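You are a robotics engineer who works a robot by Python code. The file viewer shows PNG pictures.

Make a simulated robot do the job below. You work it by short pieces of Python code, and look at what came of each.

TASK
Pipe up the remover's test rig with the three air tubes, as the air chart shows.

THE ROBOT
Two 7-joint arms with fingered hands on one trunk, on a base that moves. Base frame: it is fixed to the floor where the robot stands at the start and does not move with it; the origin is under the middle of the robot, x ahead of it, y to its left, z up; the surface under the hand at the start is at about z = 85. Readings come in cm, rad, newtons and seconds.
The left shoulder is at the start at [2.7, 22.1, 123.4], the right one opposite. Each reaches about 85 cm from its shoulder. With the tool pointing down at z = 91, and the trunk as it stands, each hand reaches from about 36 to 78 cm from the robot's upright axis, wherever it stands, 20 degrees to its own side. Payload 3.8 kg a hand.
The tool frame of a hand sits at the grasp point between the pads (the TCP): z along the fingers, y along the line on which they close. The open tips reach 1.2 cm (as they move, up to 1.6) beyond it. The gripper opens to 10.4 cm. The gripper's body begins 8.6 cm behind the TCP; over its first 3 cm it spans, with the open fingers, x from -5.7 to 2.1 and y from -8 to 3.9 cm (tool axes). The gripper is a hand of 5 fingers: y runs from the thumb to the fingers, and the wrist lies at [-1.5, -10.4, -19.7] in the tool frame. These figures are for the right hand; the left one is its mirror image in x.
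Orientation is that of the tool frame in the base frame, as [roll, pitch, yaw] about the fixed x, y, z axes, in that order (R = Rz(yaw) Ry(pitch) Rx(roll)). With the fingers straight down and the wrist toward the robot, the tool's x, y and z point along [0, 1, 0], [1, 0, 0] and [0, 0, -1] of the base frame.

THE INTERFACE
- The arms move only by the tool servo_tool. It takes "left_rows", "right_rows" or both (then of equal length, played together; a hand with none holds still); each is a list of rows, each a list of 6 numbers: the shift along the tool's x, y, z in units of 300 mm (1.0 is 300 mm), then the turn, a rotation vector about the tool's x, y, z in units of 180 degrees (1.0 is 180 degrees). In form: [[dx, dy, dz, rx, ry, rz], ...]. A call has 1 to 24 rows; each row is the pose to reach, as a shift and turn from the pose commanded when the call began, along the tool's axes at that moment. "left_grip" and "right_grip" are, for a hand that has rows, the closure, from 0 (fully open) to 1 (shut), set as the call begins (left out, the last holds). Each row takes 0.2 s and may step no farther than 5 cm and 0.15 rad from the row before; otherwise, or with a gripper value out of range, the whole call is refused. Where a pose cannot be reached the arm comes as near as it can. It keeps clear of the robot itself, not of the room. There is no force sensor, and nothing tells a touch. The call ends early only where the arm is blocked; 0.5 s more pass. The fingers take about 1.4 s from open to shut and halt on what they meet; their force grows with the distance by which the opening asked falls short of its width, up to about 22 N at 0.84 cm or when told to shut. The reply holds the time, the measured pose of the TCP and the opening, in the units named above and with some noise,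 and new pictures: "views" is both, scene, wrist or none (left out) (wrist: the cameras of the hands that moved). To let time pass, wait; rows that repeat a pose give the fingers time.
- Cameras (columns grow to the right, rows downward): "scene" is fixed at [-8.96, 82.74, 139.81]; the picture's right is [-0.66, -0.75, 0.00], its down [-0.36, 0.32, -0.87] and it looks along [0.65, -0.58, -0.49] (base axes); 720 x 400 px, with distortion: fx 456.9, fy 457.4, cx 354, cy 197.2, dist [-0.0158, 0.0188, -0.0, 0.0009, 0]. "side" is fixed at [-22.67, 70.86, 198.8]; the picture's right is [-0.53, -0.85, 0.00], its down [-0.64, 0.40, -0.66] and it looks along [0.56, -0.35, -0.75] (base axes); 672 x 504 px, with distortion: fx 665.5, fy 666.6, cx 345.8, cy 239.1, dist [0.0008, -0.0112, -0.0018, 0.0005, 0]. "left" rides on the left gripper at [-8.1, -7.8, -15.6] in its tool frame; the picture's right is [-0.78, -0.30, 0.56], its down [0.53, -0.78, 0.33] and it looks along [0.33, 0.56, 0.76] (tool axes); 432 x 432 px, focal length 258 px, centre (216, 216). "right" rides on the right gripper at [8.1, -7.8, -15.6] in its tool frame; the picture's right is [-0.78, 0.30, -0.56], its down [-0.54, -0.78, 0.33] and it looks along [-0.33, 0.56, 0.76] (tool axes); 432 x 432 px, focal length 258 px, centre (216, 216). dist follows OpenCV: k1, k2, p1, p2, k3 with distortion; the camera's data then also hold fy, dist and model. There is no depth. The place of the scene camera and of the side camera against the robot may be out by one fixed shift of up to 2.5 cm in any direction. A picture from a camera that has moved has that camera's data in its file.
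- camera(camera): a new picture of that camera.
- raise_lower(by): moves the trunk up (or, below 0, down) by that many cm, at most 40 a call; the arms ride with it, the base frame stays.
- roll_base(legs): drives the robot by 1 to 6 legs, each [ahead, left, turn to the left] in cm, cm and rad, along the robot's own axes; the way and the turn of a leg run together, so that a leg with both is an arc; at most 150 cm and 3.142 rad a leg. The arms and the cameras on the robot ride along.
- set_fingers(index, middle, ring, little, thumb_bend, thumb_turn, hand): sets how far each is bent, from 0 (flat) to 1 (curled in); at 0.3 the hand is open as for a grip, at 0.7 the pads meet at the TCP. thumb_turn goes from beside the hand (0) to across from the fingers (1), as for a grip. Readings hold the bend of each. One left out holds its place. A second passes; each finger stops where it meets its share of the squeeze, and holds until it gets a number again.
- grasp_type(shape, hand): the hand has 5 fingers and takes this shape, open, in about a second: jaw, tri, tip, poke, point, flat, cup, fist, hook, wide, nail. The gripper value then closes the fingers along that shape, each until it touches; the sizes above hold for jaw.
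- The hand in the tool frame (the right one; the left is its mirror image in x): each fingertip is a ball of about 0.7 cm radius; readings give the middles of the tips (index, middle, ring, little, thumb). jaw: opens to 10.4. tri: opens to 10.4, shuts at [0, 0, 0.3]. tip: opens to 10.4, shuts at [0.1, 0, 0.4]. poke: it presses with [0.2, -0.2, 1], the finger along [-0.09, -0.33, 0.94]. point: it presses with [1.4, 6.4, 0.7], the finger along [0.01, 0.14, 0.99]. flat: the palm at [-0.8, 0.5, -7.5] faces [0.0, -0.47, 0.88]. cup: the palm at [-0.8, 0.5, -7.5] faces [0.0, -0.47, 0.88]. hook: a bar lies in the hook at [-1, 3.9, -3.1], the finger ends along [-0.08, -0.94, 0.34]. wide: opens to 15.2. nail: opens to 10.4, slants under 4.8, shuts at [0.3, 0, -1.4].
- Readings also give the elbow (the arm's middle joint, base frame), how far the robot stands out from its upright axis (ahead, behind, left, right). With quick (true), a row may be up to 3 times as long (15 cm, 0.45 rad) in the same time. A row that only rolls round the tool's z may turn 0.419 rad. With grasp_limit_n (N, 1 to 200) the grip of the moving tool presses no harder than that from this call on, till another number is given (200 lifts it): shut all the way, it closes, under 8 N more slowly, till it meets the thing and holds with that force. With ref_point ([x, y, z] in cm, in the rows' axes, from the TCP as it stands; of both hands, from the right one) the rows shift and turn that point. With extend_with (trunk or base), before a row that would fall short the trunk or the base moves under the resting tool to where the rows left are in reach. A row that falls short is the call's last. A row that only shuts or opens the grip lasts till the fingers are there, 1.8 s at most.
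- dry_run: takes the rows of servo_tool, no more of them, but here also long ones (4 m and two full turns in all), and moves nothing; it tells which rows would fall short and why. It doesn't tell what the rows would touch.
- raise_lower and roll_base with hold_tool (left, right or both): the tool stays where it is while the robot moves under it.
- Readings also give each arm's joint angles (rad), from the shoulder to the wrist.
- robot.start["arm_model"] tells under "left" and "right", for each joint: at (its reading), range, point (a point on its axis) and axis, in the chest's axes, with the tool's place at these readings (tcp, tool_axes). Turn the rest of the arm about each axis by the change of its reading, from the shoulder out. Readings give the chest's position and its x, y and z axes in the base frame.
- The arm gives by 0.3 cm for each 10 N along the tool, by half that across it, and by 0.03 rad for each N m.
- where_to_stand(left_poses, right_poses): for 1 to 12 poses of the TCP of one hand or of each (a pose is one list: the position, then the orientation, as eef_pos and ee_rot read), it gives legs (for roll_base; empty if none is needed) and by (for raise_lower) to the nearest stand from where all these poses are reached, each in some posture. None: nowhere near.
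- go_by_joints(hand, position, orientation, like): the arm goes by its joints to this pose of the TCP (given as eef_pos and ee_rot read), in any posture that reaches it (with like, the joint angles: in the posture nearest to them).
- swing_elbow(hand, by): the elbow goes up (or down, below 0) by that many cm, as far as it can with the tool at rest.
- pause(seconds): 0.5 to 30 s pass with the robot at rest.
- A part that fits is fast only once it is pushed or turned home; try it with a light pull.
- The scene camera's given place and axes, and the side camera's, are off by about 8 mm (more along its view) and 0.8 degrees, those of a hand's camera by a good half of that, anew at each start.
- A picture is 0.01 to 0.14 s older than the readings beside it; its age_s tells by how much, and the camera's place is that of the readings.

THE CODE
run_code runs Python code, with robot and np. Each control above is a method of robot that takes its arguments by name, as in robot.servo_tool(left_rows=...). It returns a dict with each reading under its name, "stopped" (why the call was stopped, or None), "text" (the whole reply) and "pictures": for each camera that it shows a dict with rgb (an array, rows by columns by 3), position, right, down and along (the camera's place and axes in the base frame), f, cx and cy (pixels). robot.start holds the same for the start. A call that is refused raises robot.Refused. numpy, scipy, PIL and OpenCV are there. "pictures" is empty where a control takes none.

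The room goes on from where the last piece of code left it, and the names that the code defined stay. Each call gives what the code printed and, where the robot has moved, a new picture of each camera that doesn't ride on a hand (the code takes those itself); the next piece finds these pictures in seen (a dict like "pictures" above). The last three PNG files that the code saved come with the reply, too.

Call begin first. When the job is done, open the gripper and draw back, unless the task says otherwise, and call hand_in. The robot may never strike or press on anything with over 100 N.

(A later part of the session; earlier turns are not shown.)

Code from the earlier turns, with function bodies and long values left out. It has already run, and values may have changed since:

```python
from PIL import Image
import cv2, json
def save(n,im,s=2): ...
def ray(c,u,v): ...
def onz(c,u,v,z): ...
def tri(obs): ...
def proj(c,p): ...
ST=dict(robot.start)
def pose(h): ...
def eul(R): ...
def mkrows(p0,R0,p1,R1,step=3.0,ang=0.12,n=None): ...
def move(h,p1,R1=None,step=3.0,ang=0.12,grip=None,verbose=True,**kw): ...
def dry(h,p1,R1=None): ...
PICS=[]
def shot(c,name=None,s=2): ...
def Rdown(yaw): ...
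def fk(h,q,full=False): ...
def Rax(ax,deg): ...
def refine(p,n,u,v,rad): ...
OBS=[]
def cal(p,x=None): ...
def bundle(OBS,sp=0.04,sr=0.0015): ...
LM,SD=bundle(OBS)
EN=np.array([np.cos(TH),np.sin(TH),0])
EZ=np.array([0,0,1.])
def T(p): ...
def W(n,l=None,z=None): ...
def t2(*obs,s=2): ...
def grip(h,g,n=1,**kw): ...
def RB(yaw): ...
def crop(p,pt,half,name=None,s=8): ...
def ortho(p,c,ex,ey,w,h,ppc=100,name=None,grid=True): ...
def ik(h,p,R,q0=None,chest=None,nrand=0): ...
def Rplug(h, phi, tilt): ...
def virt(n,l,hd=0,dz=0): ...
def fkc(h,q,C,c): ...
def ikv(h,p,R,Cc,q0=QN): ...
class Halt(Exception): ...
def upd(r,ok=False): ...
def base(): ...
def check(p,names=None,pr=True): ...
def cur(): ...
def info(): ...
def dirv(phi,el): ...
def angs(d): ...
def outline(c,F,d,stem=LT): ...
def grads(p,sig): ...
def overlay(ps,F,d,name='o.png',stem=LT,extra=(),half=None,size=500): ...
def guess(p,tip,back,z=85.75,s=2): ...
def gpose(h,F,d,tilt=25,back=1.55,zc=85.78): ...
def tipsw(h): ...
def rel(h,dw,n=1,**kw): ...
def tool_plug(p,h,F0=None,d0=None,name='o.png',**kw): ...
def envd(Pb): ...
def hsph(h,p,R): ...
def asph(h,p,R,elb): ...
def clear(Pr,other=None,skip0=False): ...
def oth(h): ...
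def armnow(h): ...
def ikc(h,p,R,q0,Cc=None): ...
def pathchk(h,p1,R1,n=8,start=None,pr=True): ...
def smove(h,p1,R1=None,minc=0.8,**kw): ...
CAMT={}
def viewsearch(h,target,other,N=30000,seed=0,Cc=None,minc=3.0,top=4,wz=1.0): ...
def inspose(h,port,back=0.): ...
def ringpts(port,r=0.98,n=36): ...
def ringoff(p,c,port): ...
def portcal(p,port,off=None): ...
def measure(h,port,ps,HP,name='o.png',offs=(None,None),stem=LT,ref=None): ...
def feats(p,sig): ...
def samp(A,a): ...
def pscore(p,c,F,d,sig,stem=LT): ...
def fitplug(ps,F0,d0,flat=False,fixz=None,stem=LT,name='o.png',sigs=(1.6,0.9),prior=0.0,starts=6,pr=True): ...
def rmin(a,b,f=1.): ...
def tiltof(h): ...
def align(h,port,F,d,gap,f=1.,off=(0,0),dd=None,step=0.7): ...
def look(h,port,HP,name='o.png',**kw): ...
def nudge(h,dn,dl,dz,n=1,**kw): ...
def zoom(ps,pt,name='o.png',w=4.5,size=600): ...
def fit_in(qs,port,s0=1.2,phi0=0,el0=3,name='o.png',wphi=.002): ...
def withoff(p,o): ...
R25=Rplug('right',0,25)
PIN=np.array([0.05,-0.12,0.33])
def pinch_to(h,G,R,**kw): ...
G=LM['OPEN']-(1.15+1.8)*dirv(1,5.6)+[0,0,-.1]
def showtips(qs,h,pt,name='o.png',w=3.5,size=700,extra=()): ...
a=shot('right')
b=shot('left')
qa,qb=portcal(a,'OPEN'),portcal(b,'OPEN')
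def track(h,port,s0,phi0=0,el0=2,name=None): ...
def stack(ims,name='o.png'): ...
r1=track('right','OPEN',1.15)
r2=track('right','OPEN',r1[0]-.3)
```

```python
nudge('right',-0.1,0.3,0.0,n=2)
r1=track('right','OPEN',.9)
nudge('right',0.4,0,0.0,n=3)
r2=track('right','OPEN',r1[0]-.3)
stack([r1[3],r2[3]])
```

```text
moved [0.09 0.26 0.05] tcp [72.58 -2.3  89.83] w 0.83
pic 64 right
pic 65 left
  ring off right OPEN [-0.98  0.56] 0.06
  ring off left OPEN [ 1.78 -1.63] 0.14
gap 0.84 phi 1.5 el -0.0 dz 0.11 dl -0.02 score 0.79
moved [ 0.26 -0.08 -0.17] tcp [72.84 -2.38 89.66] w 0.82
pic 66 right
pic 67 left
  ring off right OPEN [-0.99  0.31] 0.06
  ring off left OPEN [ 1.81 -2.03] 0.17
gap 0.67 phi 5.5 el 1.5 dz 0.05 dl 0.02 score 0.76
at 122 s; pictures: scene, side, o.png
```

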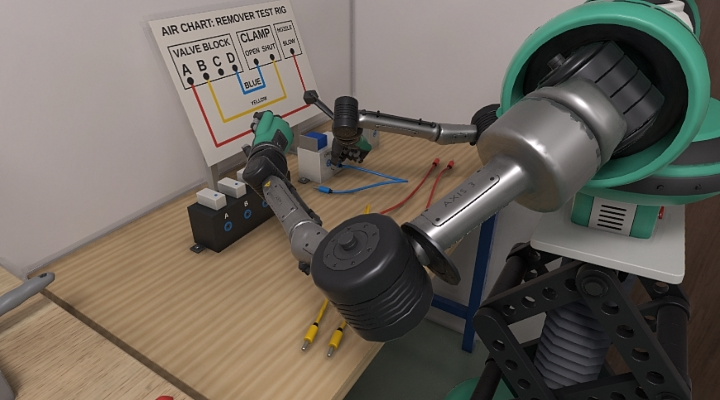

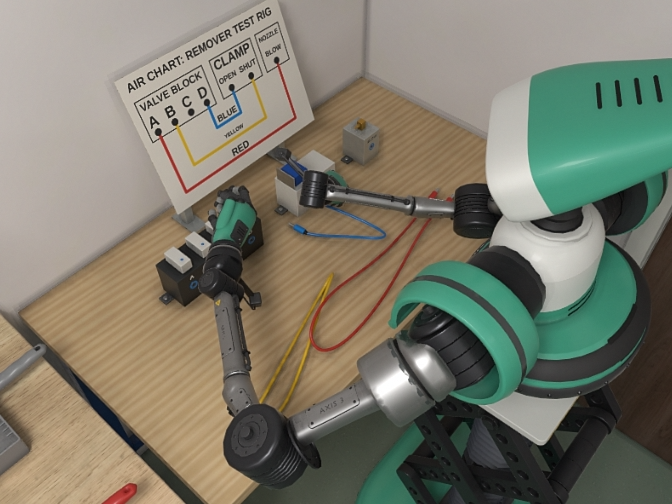

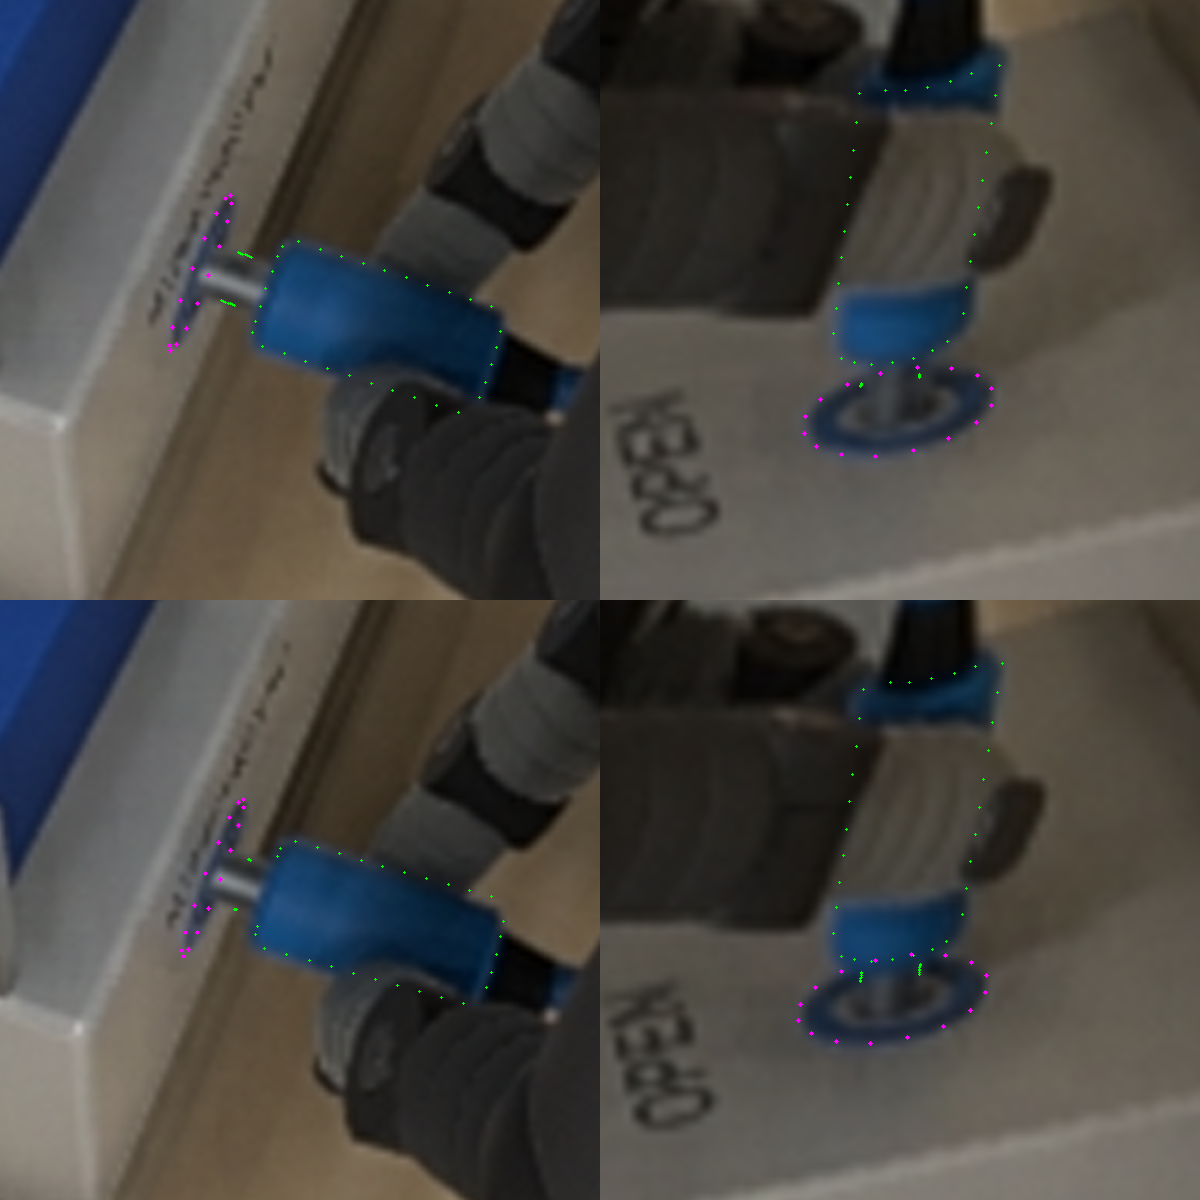

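```python
nudge('right',0.4,0.08,0.0,n=3)
r1=track('right','OPEN',.35)
nudge('right',0.3,0,0.0,n=3)
r2=track('right','OPEN',.2)
stack([r1[3],r2[3]])
```

```text
moved [0.33 0.09 0.11] tcp [73.17 -2.29 89.77] w 0.77
pic 68 right
pic 69 left
  ring off right OPEN [ 0.03 -0.81] 0.06
  ring off left OPEN [ 2.08 -1.28] 0.19
gap 0.50 phi -2.6 el -1.7 dz 0.02 dl 0.11 score 0.69
moved [ 0.04 -0.04  0.  ] tcp [73.21 -2.33 89.77] w 0.8
pic 70 right
pic 71 left
  ring off right OPEN [-0.33  0.36] 0.05
  ring off left OPEN [ 1.94 -1.4 ] 0.21
gap 0.43 phi -1.0 el 0.2 dz 0.02 dl 0.08 score 0.74
at 124 s; pictures: scene, side, o.png
```

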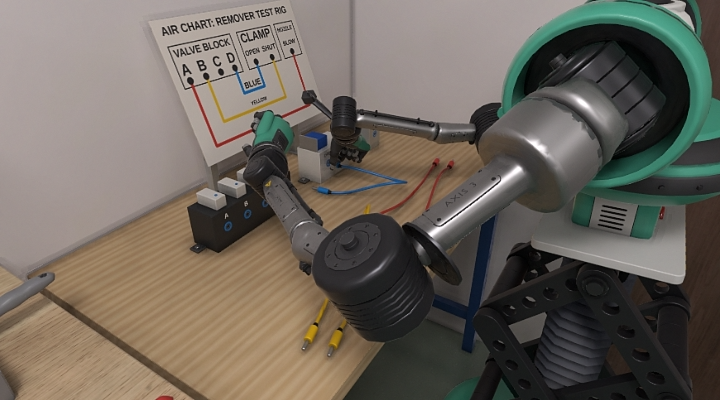

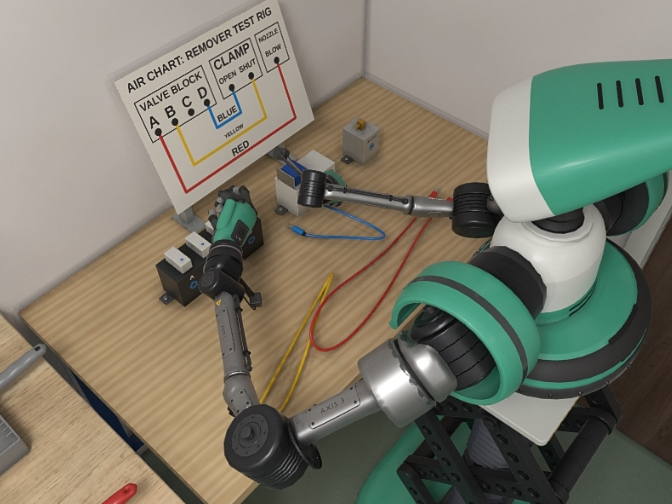

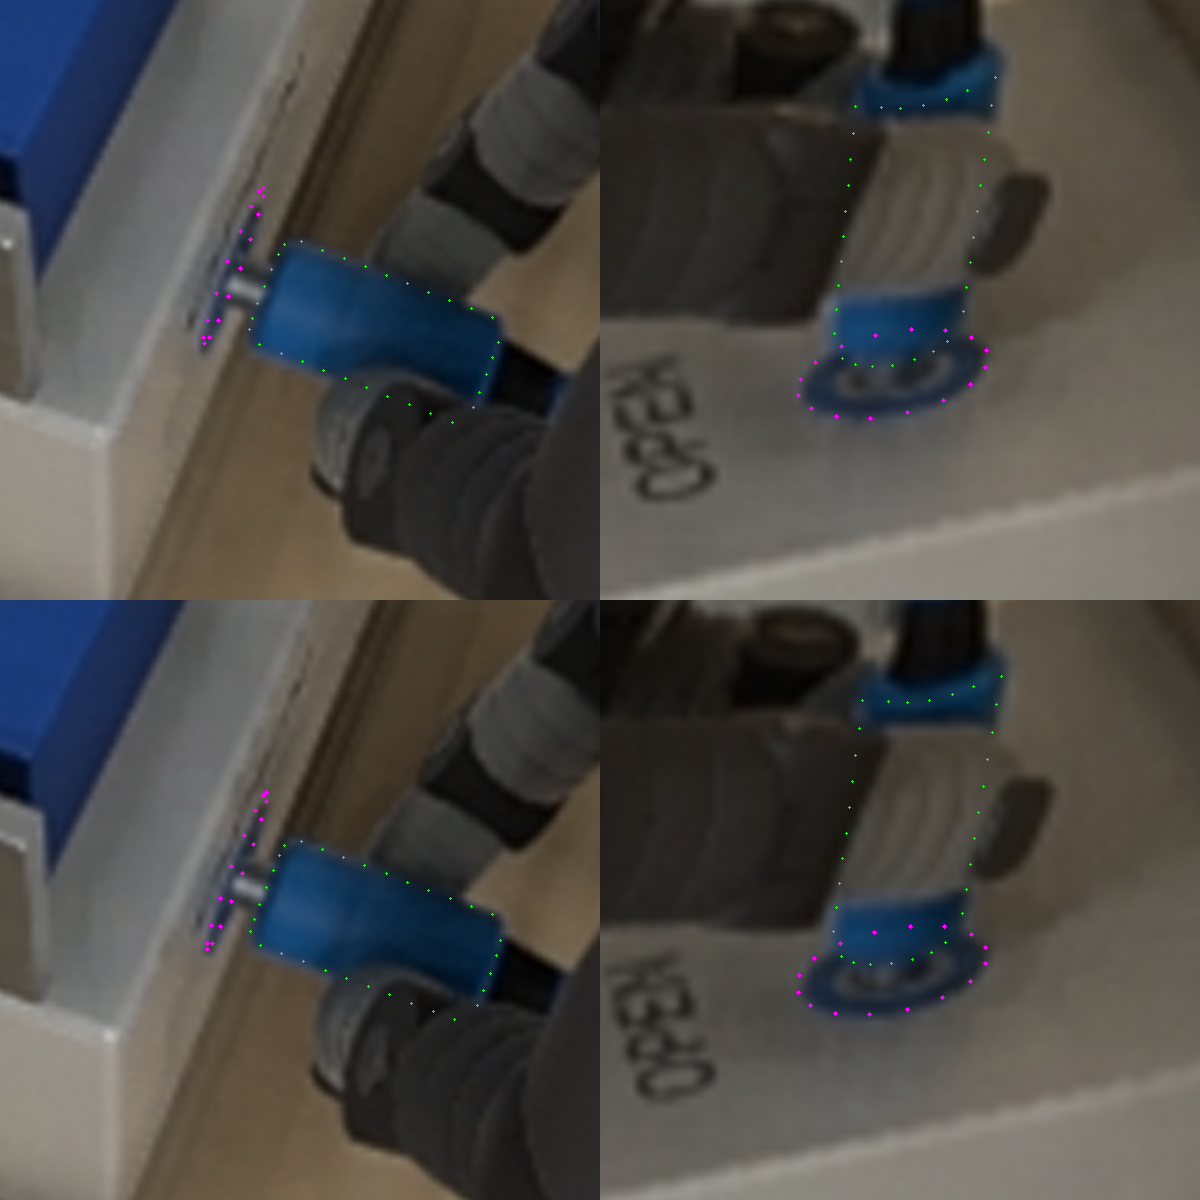

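```python
nudge('right',0.3,0,0.0,n=3)
r1=track('right','OPEN',.3)
nudge('right',0.3,0,0.0,n=3)
r2=track('right','OPEN',.2)
stack([r1[3],r2[3]]);print(ST['right_fingertips'])
```

```text
moved [ 0.33  0.07 -0.04] tcp [73.54 -2.26 89.73] w 0.8
pic 72 right
pic 73 left
  ring off right OPEN [3.46 1.13] 0.17
  ring off left OPEN [ 2.04 -1.23] 0.31
gap -0.21 phi -2.3 el -1.1 dz -0.05 dl 0.10 score 0.57
moved [ 0.24 -0.01  0.02] tcp [73.78 -2.27 89.75] w 0.8
pic 74 right
pic 75 left
  ring off right OPEN [ 3.65 -1.39] 0.17
  ring off left OPEN [ 1.36 -0.06] 0.29
gap -0.12 phi -2.8 el -2.6 dz -0.03 dl 0.13 score 0.62
[[0.12, 1.0, 0.47], [-0.95, -0.2, -5.87], [-2.62, -0.39, -6.61], [-3.66, -0.62, -7.06], [-0.17, -1.22, 0.17]]
at 127 s; pictures: scene, side, o.png
```

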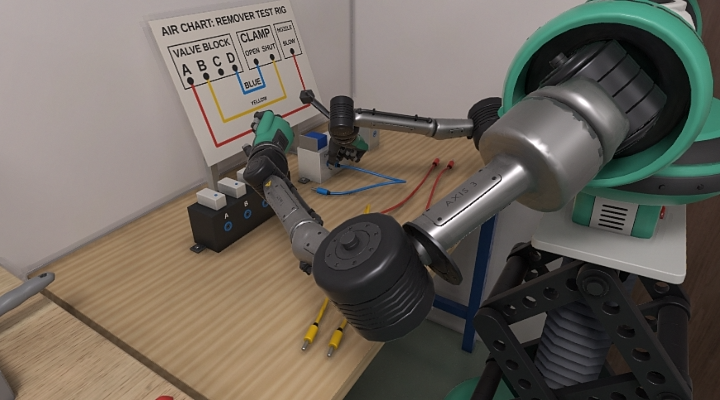

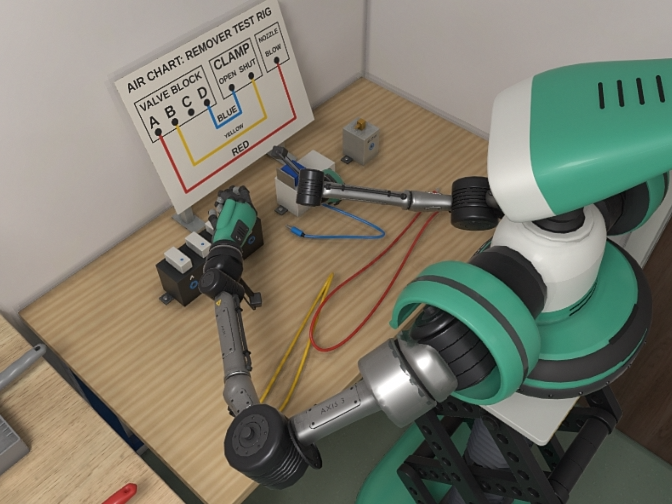

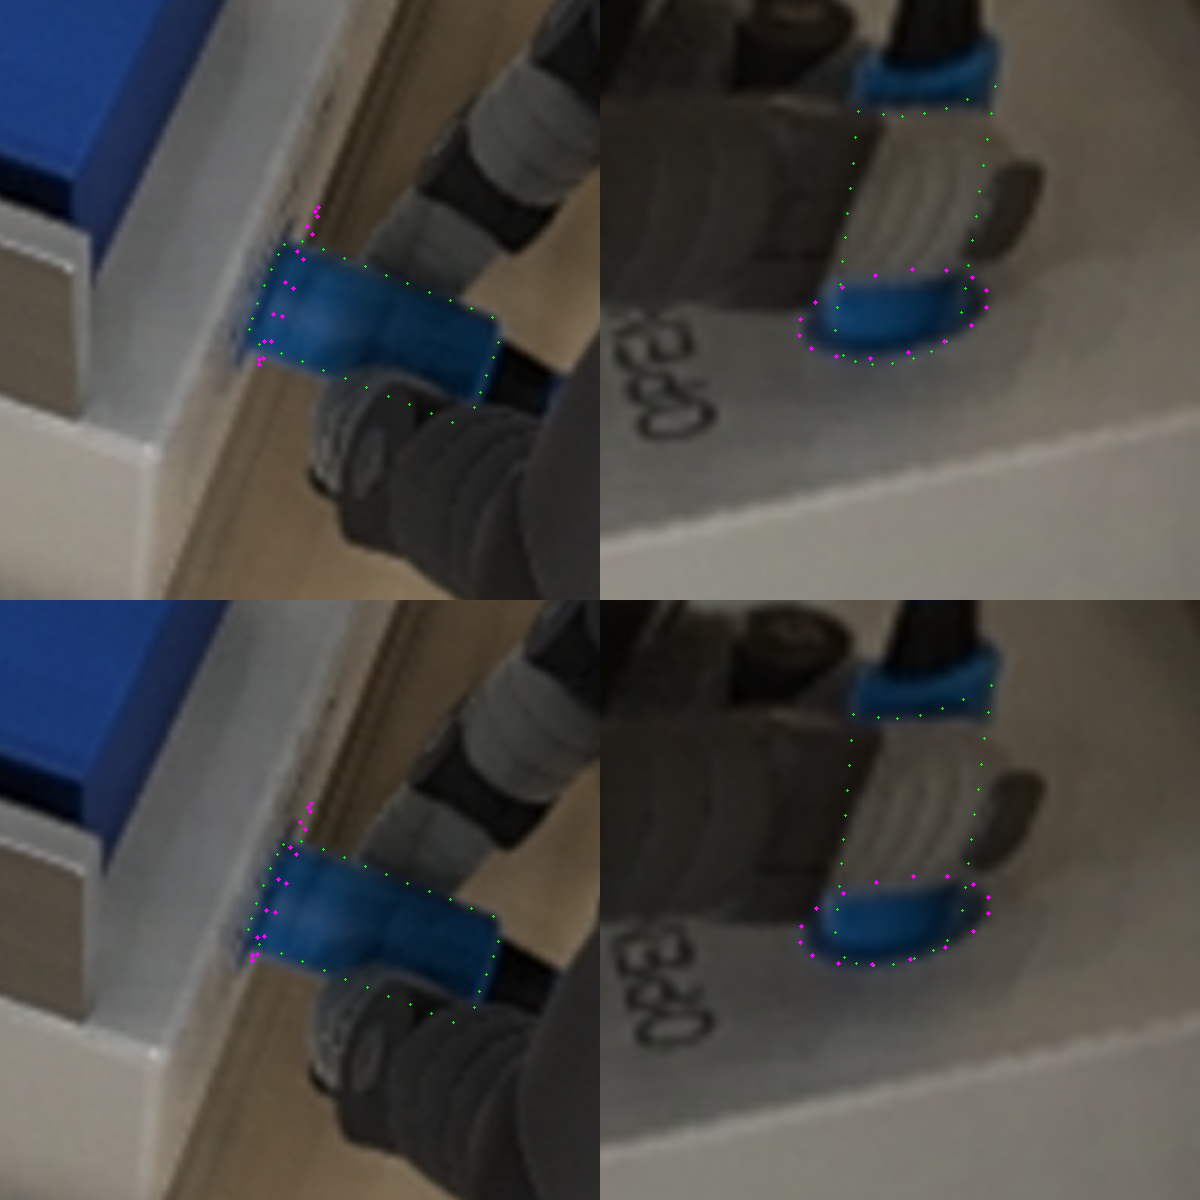

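```python
nudge('right',-0.6,0,0.0,n=3)
grip('right',1.0,n=2,grasp_limit_n=2.5)
nudge('right',-0.5,0,0.0,n=3)
a0=shot('right')
grip('right',0.78,grasp_limit_n=200)
nudge('right',-1.5,0,3,n=4)
a=shot('right');b=shot('left');zoom([a0,a,b],LM['OPEN']-1.5*EN,w=3.5);save('a.png',a['rgb'])
```

```text
moved [-0.14 -0.13 -0.05] tcp [73.64 -2.39 89.7 ] w 0.8
right w 0.82 bend [0.65, 1.0, 1.0, 1.0, 0.66, 1.0]
moved [-0.12  0.16  0.  ] tcp [73.48 -2.11 89.8 ] w 1.11
pic 76 right
right w 2.05 bend [0.6, 0.94, 0.96, 0.97, 0.62, 1.0]
moved [-1.63  0.11  2.97] tcp [71.85 -2.1  92.9 ] w 2.05
pic 77 right
pic 78 left
at 132 s; pictures: scene, side, o.png, a.png
```

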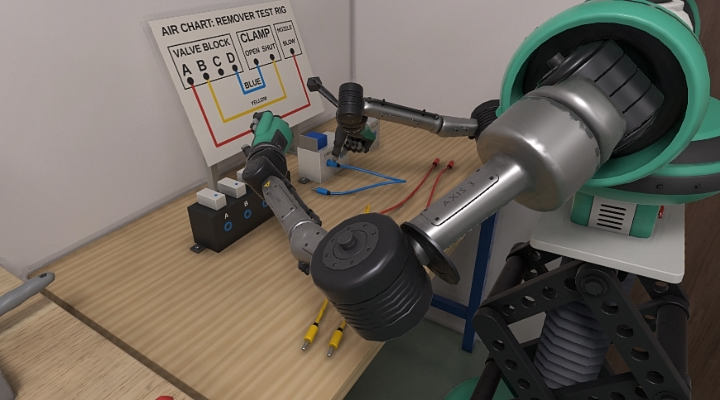

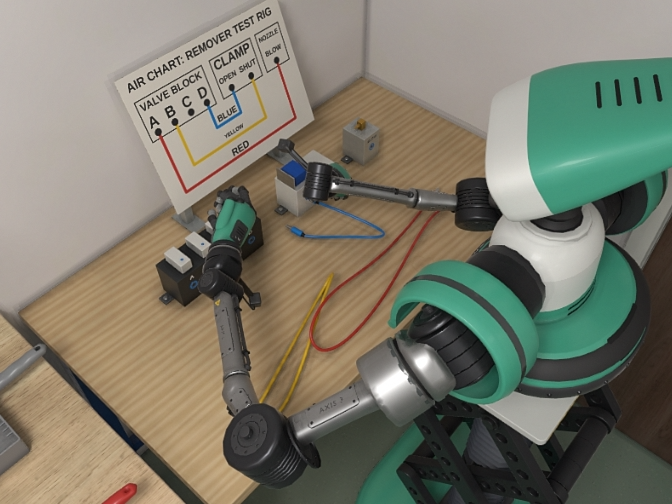

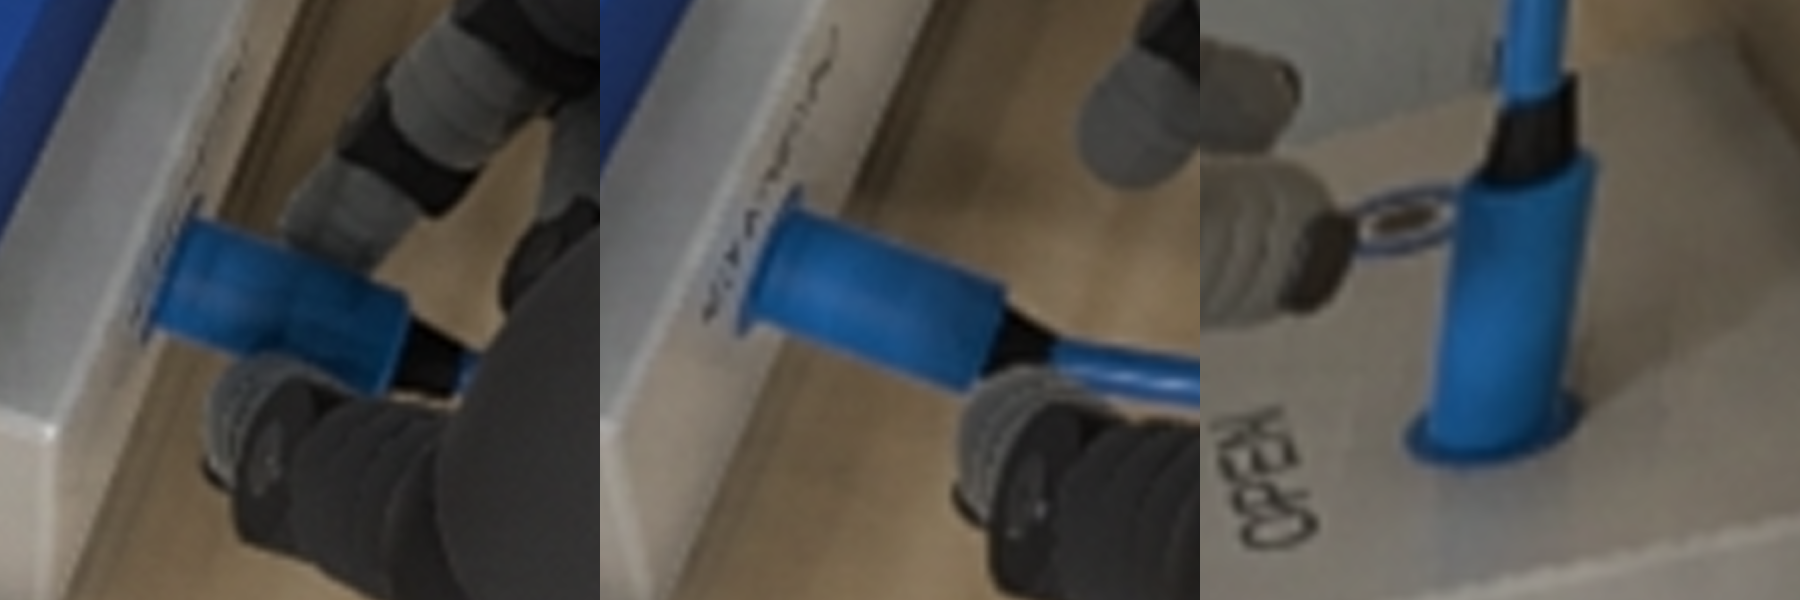

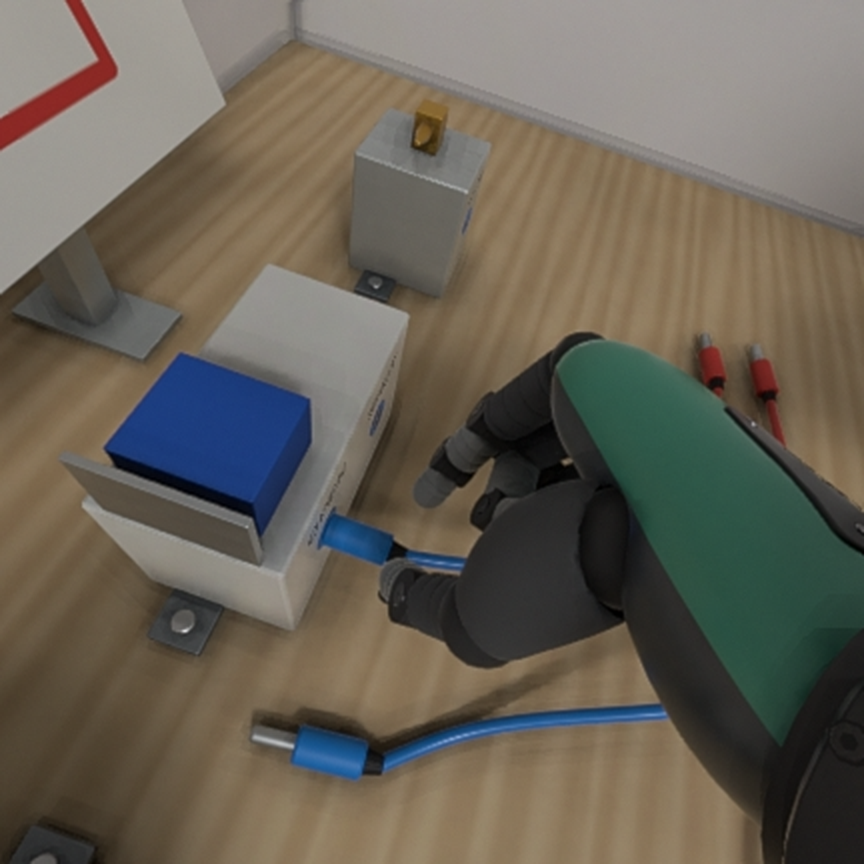

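```python
F,d=guess(a,(252,733),(383,763),z=85.8);B2=fitplug([a],F,d,flat=True,fixz=85.8,name='a.png')
for bl in(22,27,32):
  for pp,phi,tl in[(T(B2[0]-1.5*B2[1]),angs(B2[1])[0],0),((72,15.6,90),0,0),((73.7,15.6,90),0,25),((72,26.4,90),0,0),((47,42.7,86),105,0),((43.3,41.5,86),105,0)]:
    q,e,el=ikv('right',W(pp),Rplug('right',phi,tl),virt(16,bl));print(bl,np.array(pp),'%.0f'%phi,tl,'%.2f'%e,q,el,clear(hsph('right',W(pp),Rplug('right',phi,tl)),skip0=True))
```

```text
plug F [73.58  5.13 85.8 ] phi,el [4.7 0. ] score 0.664
22 [72.08  5.01 85.8 ] 5 0 0.00 [ 0.76 -0.03 -0.47  1.09 -0.36 -1.92  1.76] [ 39.68   2.1  102.82] (np.float64(1.8091724900719495), 'clamp:1')
22 [72.  15.6 90. ] 0 0 1.27 [ 1.03 -0.32 -0.44  0.64 -0.4  -1.93  1.96] [ 42.82  10.32 110.06] (np.float64(0.7088159097779281), 'valve:1')
22 [73.7 15.6 90. ] 0 25 0.00 [ 0.73 -0.15 -0.66  1.19 -0.49 -1.86  2.19] [ 38.34   6.   102.3 ] (np.float64(1.5877419392768584), 'valve:1')
22 [72.  26.4 90. ] 0 0 2.87 [ 1.37 -0.32 -1.57  0.52  0.95 -1.83  2.4 ] [ 44.71  11.92 116.57] (np.float64(0.7088159097779281), 'valve:1')
22 [47.  42.7 86. ] 105 0 0.00 [ 0.41 -0.18 -1.25  1.66 -0.27 -1.58  0.98] [29.34  7.78 97.11] (np.float64(2.899999999999997), 'table:1')
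22 [43.3 41.5 86. ] 105 0 0.00 [ 0.34 -0.13 -1.31  1.77 -0.32 -1.64  1.  ] [27.5   6.45 96.09] (np.float64(2.899999999999997), 'table:1')
27 [72.08  5.01 85.8 ] 5 0 0.00 [ 0.69 -0.03 -0.29  1.17 -0.51 -1.86  1.6 ] [ 38.27   6.48 101.43] (np.float64(1.8091724900719495), 'clamp:1')
27 [72.  15.6 90. ] 0 0 0.74 [ 0.83 -0.32 -0.19  0.96 -0.75 -1.93  1.72] [ 40.    14.63 105.52] (np.float64(0.7088159097779281), 'valve:1')
27 [73.7 15.6 90. ] 0 25 0.00 [ 0.67 -0.04 -0.62  1.33 -0.47 -1.86  2.12] [ 37.43   7.67 100.83] (np.float64(1.5877419392768584), 'valve:1')
27 [72.  26.4 90. ] 0 0 0.29 [ 1.37 -0.32 -1.56  0.41  0.91 -1.82  2.3 ] [ 44.69  16.92 116.48] (np.float64(0.7088159097779281), 'valve:1')
27 [47.  42.7 86. ] 105 0 0.00 [ 0.35 -0.03 -1.2   1.85 -0.27 -1.6   0.92] [28.13  8.53 95.76] (np.float64(2.899999999999997), 'table:1')
27 [43.3 41.5 86. ] 105 0 0.00 [ 0.28  0.02 -1.26  1.95 -0.33 -1.64  0.95] [26.09  7.13 95.  ] (np.float64(2.899999999999997), 'table:1')
32 [72.08  5.01 85.8 ] 5 0 0.00 [ 0.68  0.1  -0.31  1.22 -0.4  -1.85  1.57] [ 37.96   7.79 101.2 ] (np.float64(1.8091724900719495), 'clamp:1')
32 [72.  15.6 90. ] 0 0 0.00 [ 0.76 -0.27 -0.12  1.11 -0.81 -1.93  1.59] [ 39.09  18.11 103.79] (np.float64(0.7088159097779281), 'valve:1')
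32 [73.7 15.6 90. ] 0 25 0.00 [ 0.59  0.02 -0.5   1.44 -0.51 -1.81  2.01] [35.88 10.76 99.49] (np.float64(1.5877419392768584), 'valve:1')
32 [72.  26.4 90. ] 0 0 1.13 [ 1.07 -0.32 -0.52  0.59 -0.29 -1.93  2.01] [ 43.22  20.52 110.98] (np.float64(0.7088159097779281), 'valve:1')
32 [47.  42.7 86. ] 105 0 0.00 [ 0.28  0.11 -1.14  2.01 -0.25 -1.59  0.86] [26.55  9.31 95.04] (np.float64(2.899999999999997), 'table:1')
32 [43.3 41.5 86. ] 105 0 0.00 [ 0.19  0.16 -1.18  2.11 -0.33 -1.62  0.87] [23.85  7.97 94.5 ] (np.float64(2.899999999999997), 'table:1')
at 132 s; pictures: a.png
```

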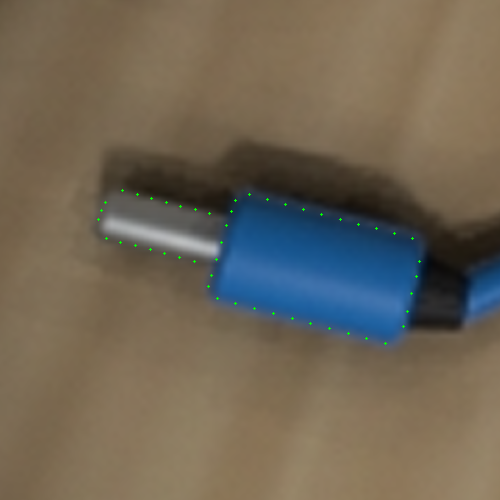

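```python
print('leg foot',T(onz(cal(PICS[0]),468,351,0)),T(onz(cal(PICS[1]),473,358,0)))
smove('right',W(66,-8,102),Rplug('right',15,20))
print(clear(armnow('left')),clear(armnow('right')))
r=upd(robot.roll_base(legs=[[0,12,0]]));print(base());info();print(clear(armnow('left')),clear(armnow('right')))
```

```text
leg foot [ 43.63 -46.13   0.  ] [ 42.44 -45.96   0.  ]
path right clear 3.2 clamp:0 @2 ik 0.00 q [ 0.48 -0.14 -0.36  1.94 -0.74 -2.    1.37] elbow [32.63 -9.98 98.43]
right at [ 65.5   11.07 102.04] err [-0.06  0.04  0.04] rot err 0.006 w 2.05 q [ 0.49 -0.13 -0.37  1.94 -0.73 -2.02  1.37]
   tcp [ 65.95  -7.94 102.04] elbow [ 33.18 -10.05  98.51]
(np.float64(5.337094145280955), 'valve:0') (np.float64(7.1554752063627), 'table:12')
[15.71 18.98  0.44]
   left tcp [ 76.51  32.61 103.66] elbow [ 31.4   63.72 110.18] w 3.17
   right tcp [ 66.15   3.79 101.96] elbow [33.01  1.98 98.26] w 2.05
(np.float64(5.458607121399347), 'valve:0') (np.float64(6.979729199825085), 'table:12')
at 135 s; pictures: scene, side
```

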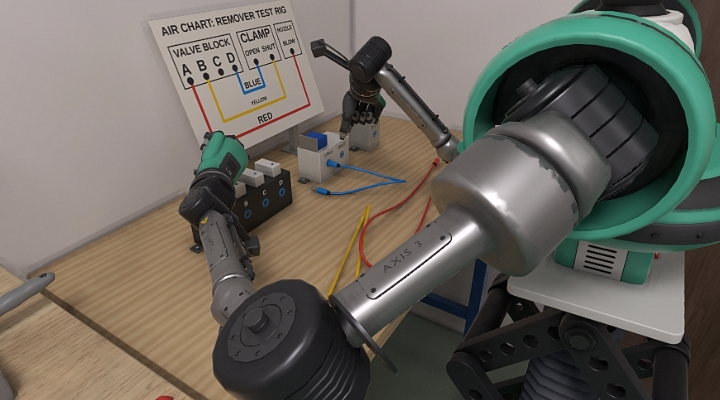

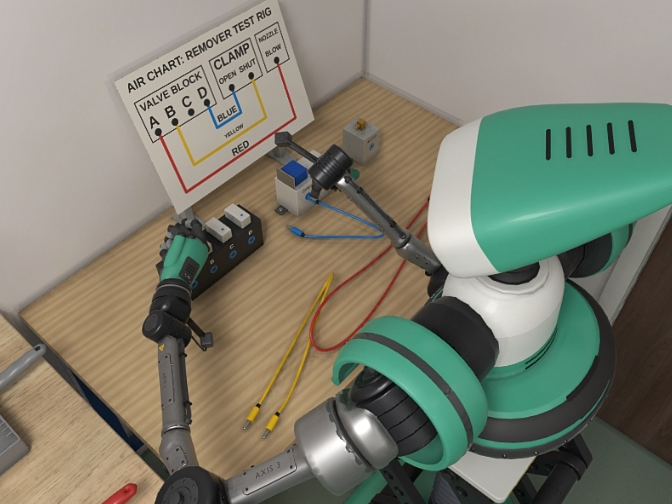

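```python
r=upd(robot.roll_base(legs=[[0,13,0]]));print(base());info();print(clear(armnow('left')),clear(armnow('right')))
upd(robot.grasp_type(shape='tri',hand='right'));grip('right',0.75);print(ST['right_fingertips'])
pg,Rg=gpose('right',*B2,tilt=0,back=1.4)
smove('right',pg+W(-3,0,9),Rg)
a=shot('right','a.png');check(a,['vA','vB','vC','vD']);b=shot('left','b.png');check(b);
```

```text
[15.57 31.71  0.38]
   left tcp [ 76.51  45.64 103.57] elbow [ 31.34  76.46 110.02] w 3.17
   right tcp [ 65.83  16.81 101.92] elbow [32.88 14.56 98.37] w 2.05
(np.float64(0.5475255948438074), 'nbitems:4') (np.float64(7.129150657564974), 'table:12')
right w 2.51 bend [0.6, 0.6, 0.95, 0.96, 0.6, 1.0]
[[0.84, 1.98, 0.38], [-0.89, 2.0, 0.4], [-2.45, -0.67, -5.5], [-3.55, -0.74, -6.19], [-0.03, -1.96, 0.28]]
path right clear 5.5 clamp:1 @8 ik 0.00 q [ 0.65 -0.07 -0.09  1.49 -0.73 -2.    1.26] elbow [ 37.09  11.93 101.1 ]
right at [64.72 24.52 95.24] err [-0.21  0.11  0.14] rot err 0.003 w 2.66 q [ 0.65 -0.07 -0.09  1.5  -0.73 -2.01  1.26]
   tcp [69.02  5.18 95.24] elbow [ 37.03  12.03 101.04]
pic 79 right
pic 80 left
   A 1.15 -2.79 px (0.25 cm)
   B 0.95 -2.44 px (0.25 cm)
   C 0.64 -1.99 px (0.22 cm)
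   D 0.11 -1.87 px (0.22 cm)
   cA -0.01 -0.97 px (0.18 cm)
   cB -0.62 -0.80 px (0.20 cm)
   cC -0.53 -0.50 px (0.15 cm)
   cD -0.21 -0.57 px (0.13 cm)
   cN 0.53 -0.54 px (0.20 cm)
   cO 0.30 -0.84 px (0.21 cm)
   cS 0.23 -0.41 px (0.11 cm)
   vA 0.41 -1.84 px (0.18 cm)
   vB 0.23 -1.81 px (0.20 cm)
   vC -0.14 -2.12 px (0.25 cm)
   vD -0.28 -2.16 px (0.29 cm)
at 141 s; pictures: scene, side, a.png, b.png
```

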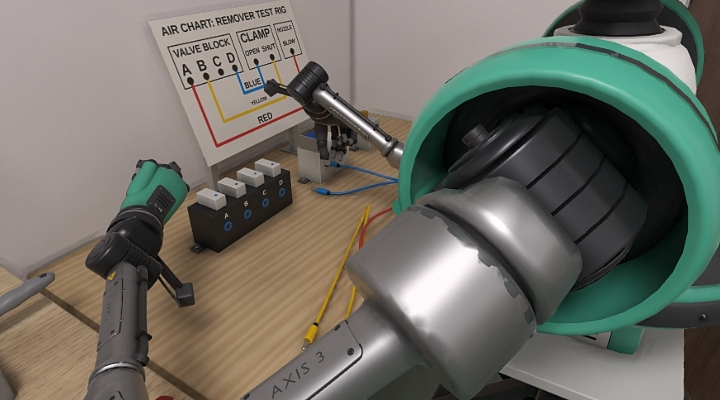

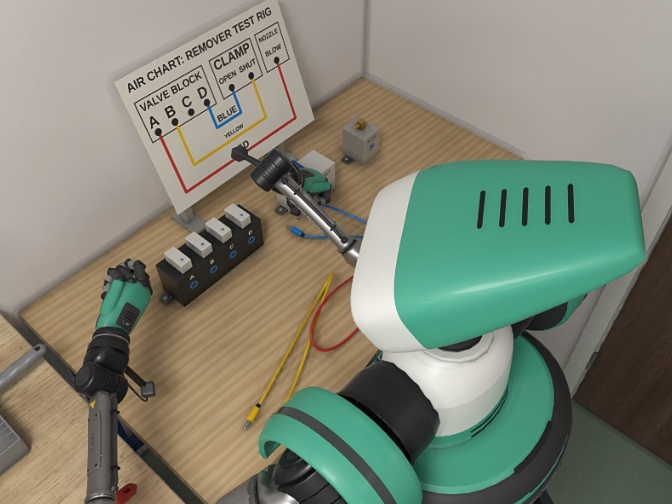

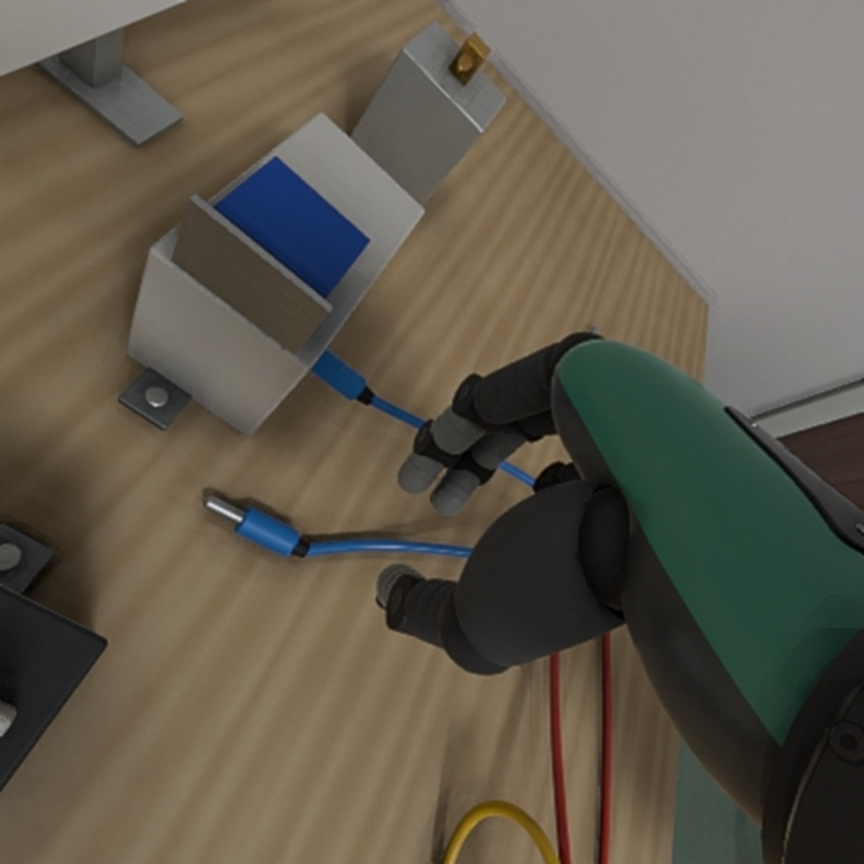

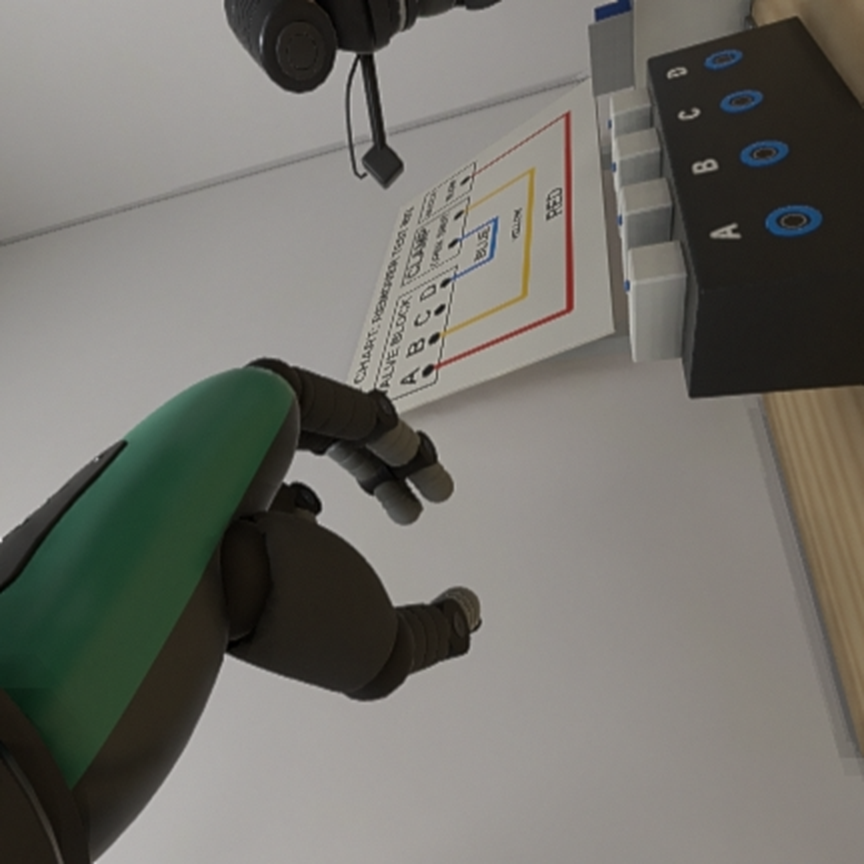

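```python
def addobs(i,names=None,excl=(),tol=3.5):
    for n,u,v,du,dv in check(PICS[i],names,pr=False):
        if n not in excl and np.hypot(du,dv)<tol:OBS.append((i,n,u,v))
for i in(26,27,28,29):addobs(i,excl=('OPEN','SHUT') if i in(27,29) else ())
addobs(80,['A','B','C','D','cA','cB','cC','cD','cO','cS','cN'])
addobs(39,['OPEN','cA','cD','cN','cS'])
LM0=dict(LM)
LM,SD=bundle(OBS,sp=0.06,sr=0.002)
for n in('A','B','D','OPEN','SHUT','BLOW'):print(n,T(LM[n]),SD[n])
for h,i in(('left',28),('right',29)):
    c=cal(PICS[i]);tp,tR=PICS[i]['tp'],PICS[i]['tR'];CAMT[h]=(tR.T@(c['position']-tp),tR.T@np.c_[c['right'],c['down'],c['along']])
fitplug([PICS[77],PICS[79]],*B2,name='a.png')
B2=fitplug([PICS[79]],*B2,flat=True,fixz=85.8,name=None)
```

```text
rms 0.16150137017595967
left [ 0.16 -0.6   0.03] [ 0.04 -0.09  0.49] sd [0.09 0.06 0.07]
right [ 0.11 -0.13  0.19] [-0.06  0.44  0.14] sd [0.1  0.1  0.09]
scene [0.78 1.47 0.48] [-0.33 -0.49 -0.08] sd [0.31 0.36 0.27]
side [-0.03  0.79  0.48] [ 0.26  0.66 -0.04] sd [0.59 0.59 0.31]
res (2, 'cC') [0.84 0.43]
res (11, 'SHUT') [0.59 1.36]
E rms 0.029296510102586965 0.04971253170048552
A [75.33 31.88 89.52] [0.07 0.06 0.07]
B [75.33 26.48 89.53] [0.07 0.06 0.07]
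D [75.35 15.69 89.57] [0.07 0.06 0.08]
OPEN [75.37 -2.2  89.59] [0.08 0.08 0.08]
SHUT [75.32 -8.15 89.68] [0.09 0.09 0.1 ]
BLOW [ 75.46 -25.17  89.64] [0.13 0.12 0.12]
plug F [73.56  5.11 85.66] phi,el [5.33 4.43] score 0.662
plug F [73.51  5.2  85.8 ] phi,el [4.98 0.  ] score 0.745
at 141 s; pictures: a.png
```

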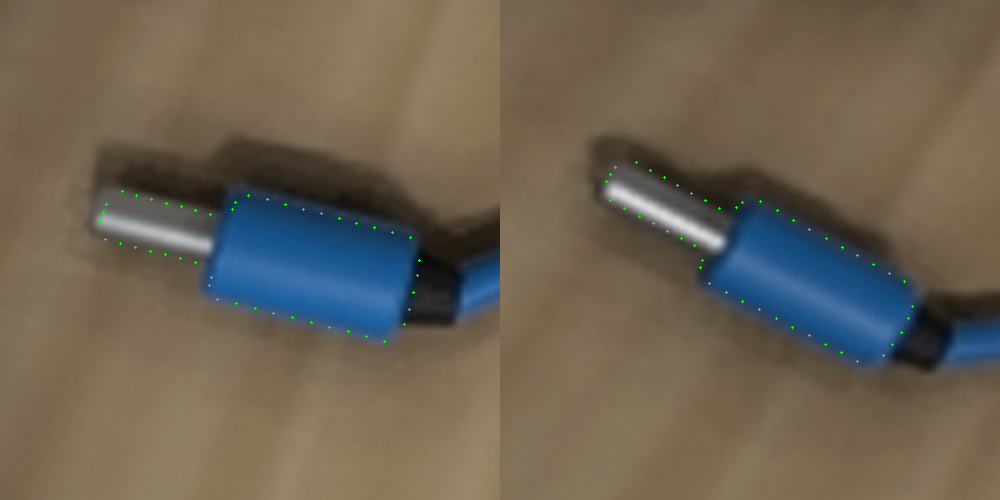

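```python
B2=(W(73.53,5.16,85.75),dirv(5,0))
pg,Rg=gpose('right',*B2,tilt=0,back=1.42);print(T(pg))
smove('right',pg+[0,0,3],Rg,step=1.5,minc=.5)
move('right',pg+[0,0,0.4],Rg,step=.8)
a0=shot('right')
move('right',pg+[0,0,0.0],Rg,step=.3)
a=shot('right');zoom([a0,a],pg,w=4)
print(ST['right_fingertips'])
```

```text
[72.12  5.04 86.1 ]
path right clear 1.8 clamp:1 @8 ik 0.00 q [ 0.68 -0.08 -0.07  1.26 -0.69 -1.82  1.39] elbow [ 37.73  12.06 101.65]
right at [67.77 25.15 89.01] err [ 0.04 -0.11 -0.09] rot err 0.002 w 2.66 q [ 0.69  0.   -0.17  1.25 -0.57 -1.86  1.45]
   tcp [72.12  4.92 89.01] elbow [ 38.07  10.14 101.62]
right at [67.92 25.32 86.51] err [0.19 0.06 0.01] rot err 0.001 w 2.66 q [ 0.68 -0.01 -0.16  1.19 -0.57 -1.8   1.49]
pic 81 right
right at [67.77 25.35 86.18] err [0.04 0.09 0.08] rot err 0.003 w 2.69 q [ 0.67 -0.01 -0.16  1.2  -0.57 -1.8   1.49]
pic 82 right
[[0.84, 1.98, 0.38], [-0.89, 2.0, 0.4], [-2.45, -0.67, -5.5], [-3.56, -0.78, -6.1], [0.01, -2.13, 0.29]]
at 145 s; pictures: scene, side, o.png
```

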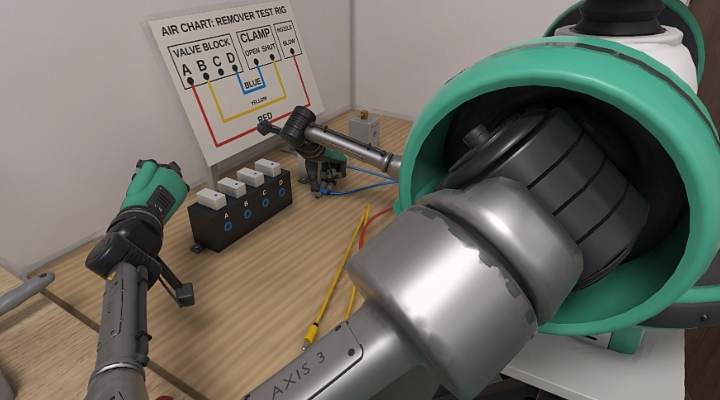

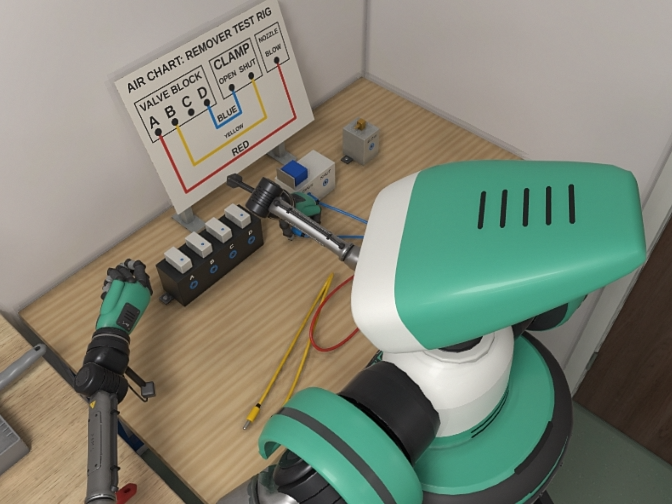

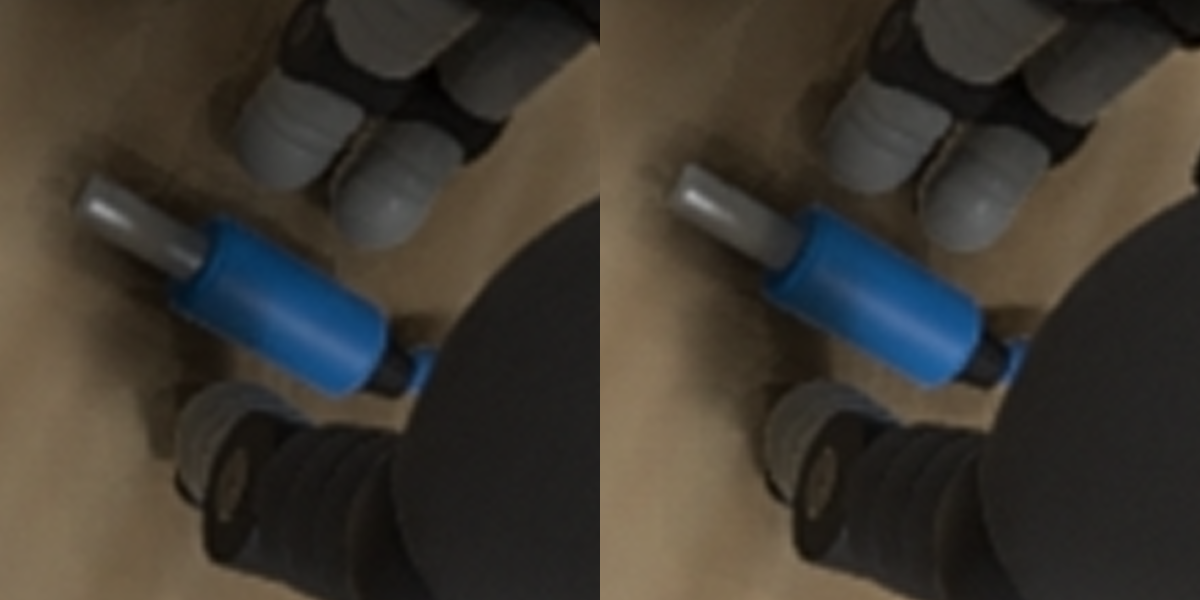

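```python
grip('right',1.0,grasp_limit_n=8);a0=shot('right')
grip('right',1.0,n=2,grasp_limit_n=200);print(ST['right_fingertips'])
nudge('right',-1.0,0,3.5,n=4)
a1=shot('right')
R0=Rplug('right',0,2)
smove('right',LM['D']+W(-4.7,0,.45),R0,step=1.5)
a=shot('right','a.png');zoom([a0],a0['tp'],'z0.png');
ims=[np.array(Image.fromarray(p['rgb']).crop((150,215,250,315)).resize((600,600),Image.BICUBIC)) for p in(a0,a1,a)]
Image.fromarray(np.hstack(ims)).save('b.png')
```

```text
right w 1.4 bend [0.65, 0.66, 0.95, 0.96, 0.63, 1.0]
pic 83 right
right w 0.71 bend [0.69, 0.69, 0.98, 0.99, 0.65, 1.0]
[[0.79, 0.87, 0.31], [-0.46, 0.83, 0.32], [-2.51, -0.68, -5.88], [-3.59, -0.61, -6.68], [0.15, -1.38, 0.28]]
moved [-0.88 -0.2   3.19] tcp [71.16  4.99 89.51] w 0.65
pic 84 right
path right clear 2.0 valve:1 @5 ik 0.00 q [ 0.72 -0.19 -0.25  1.2  -0.68 -1.98  1.65] elbow [ 37.95  15.99 102.54]
right at [63.2  35.12 90.06] err [-0.11  0.06  0.04] rot err 0.007 w 0.65 q [ 0.73 -0.13 -0.33  1.21 -0.58 -2.02  1.7 ]
   tcp [70.56 15.77 90.06] elbow [ 38.56  14.52 102.67]
pic 85 right
at 150 s; pictures: scene, side, a.png, z0.png, b.png
```

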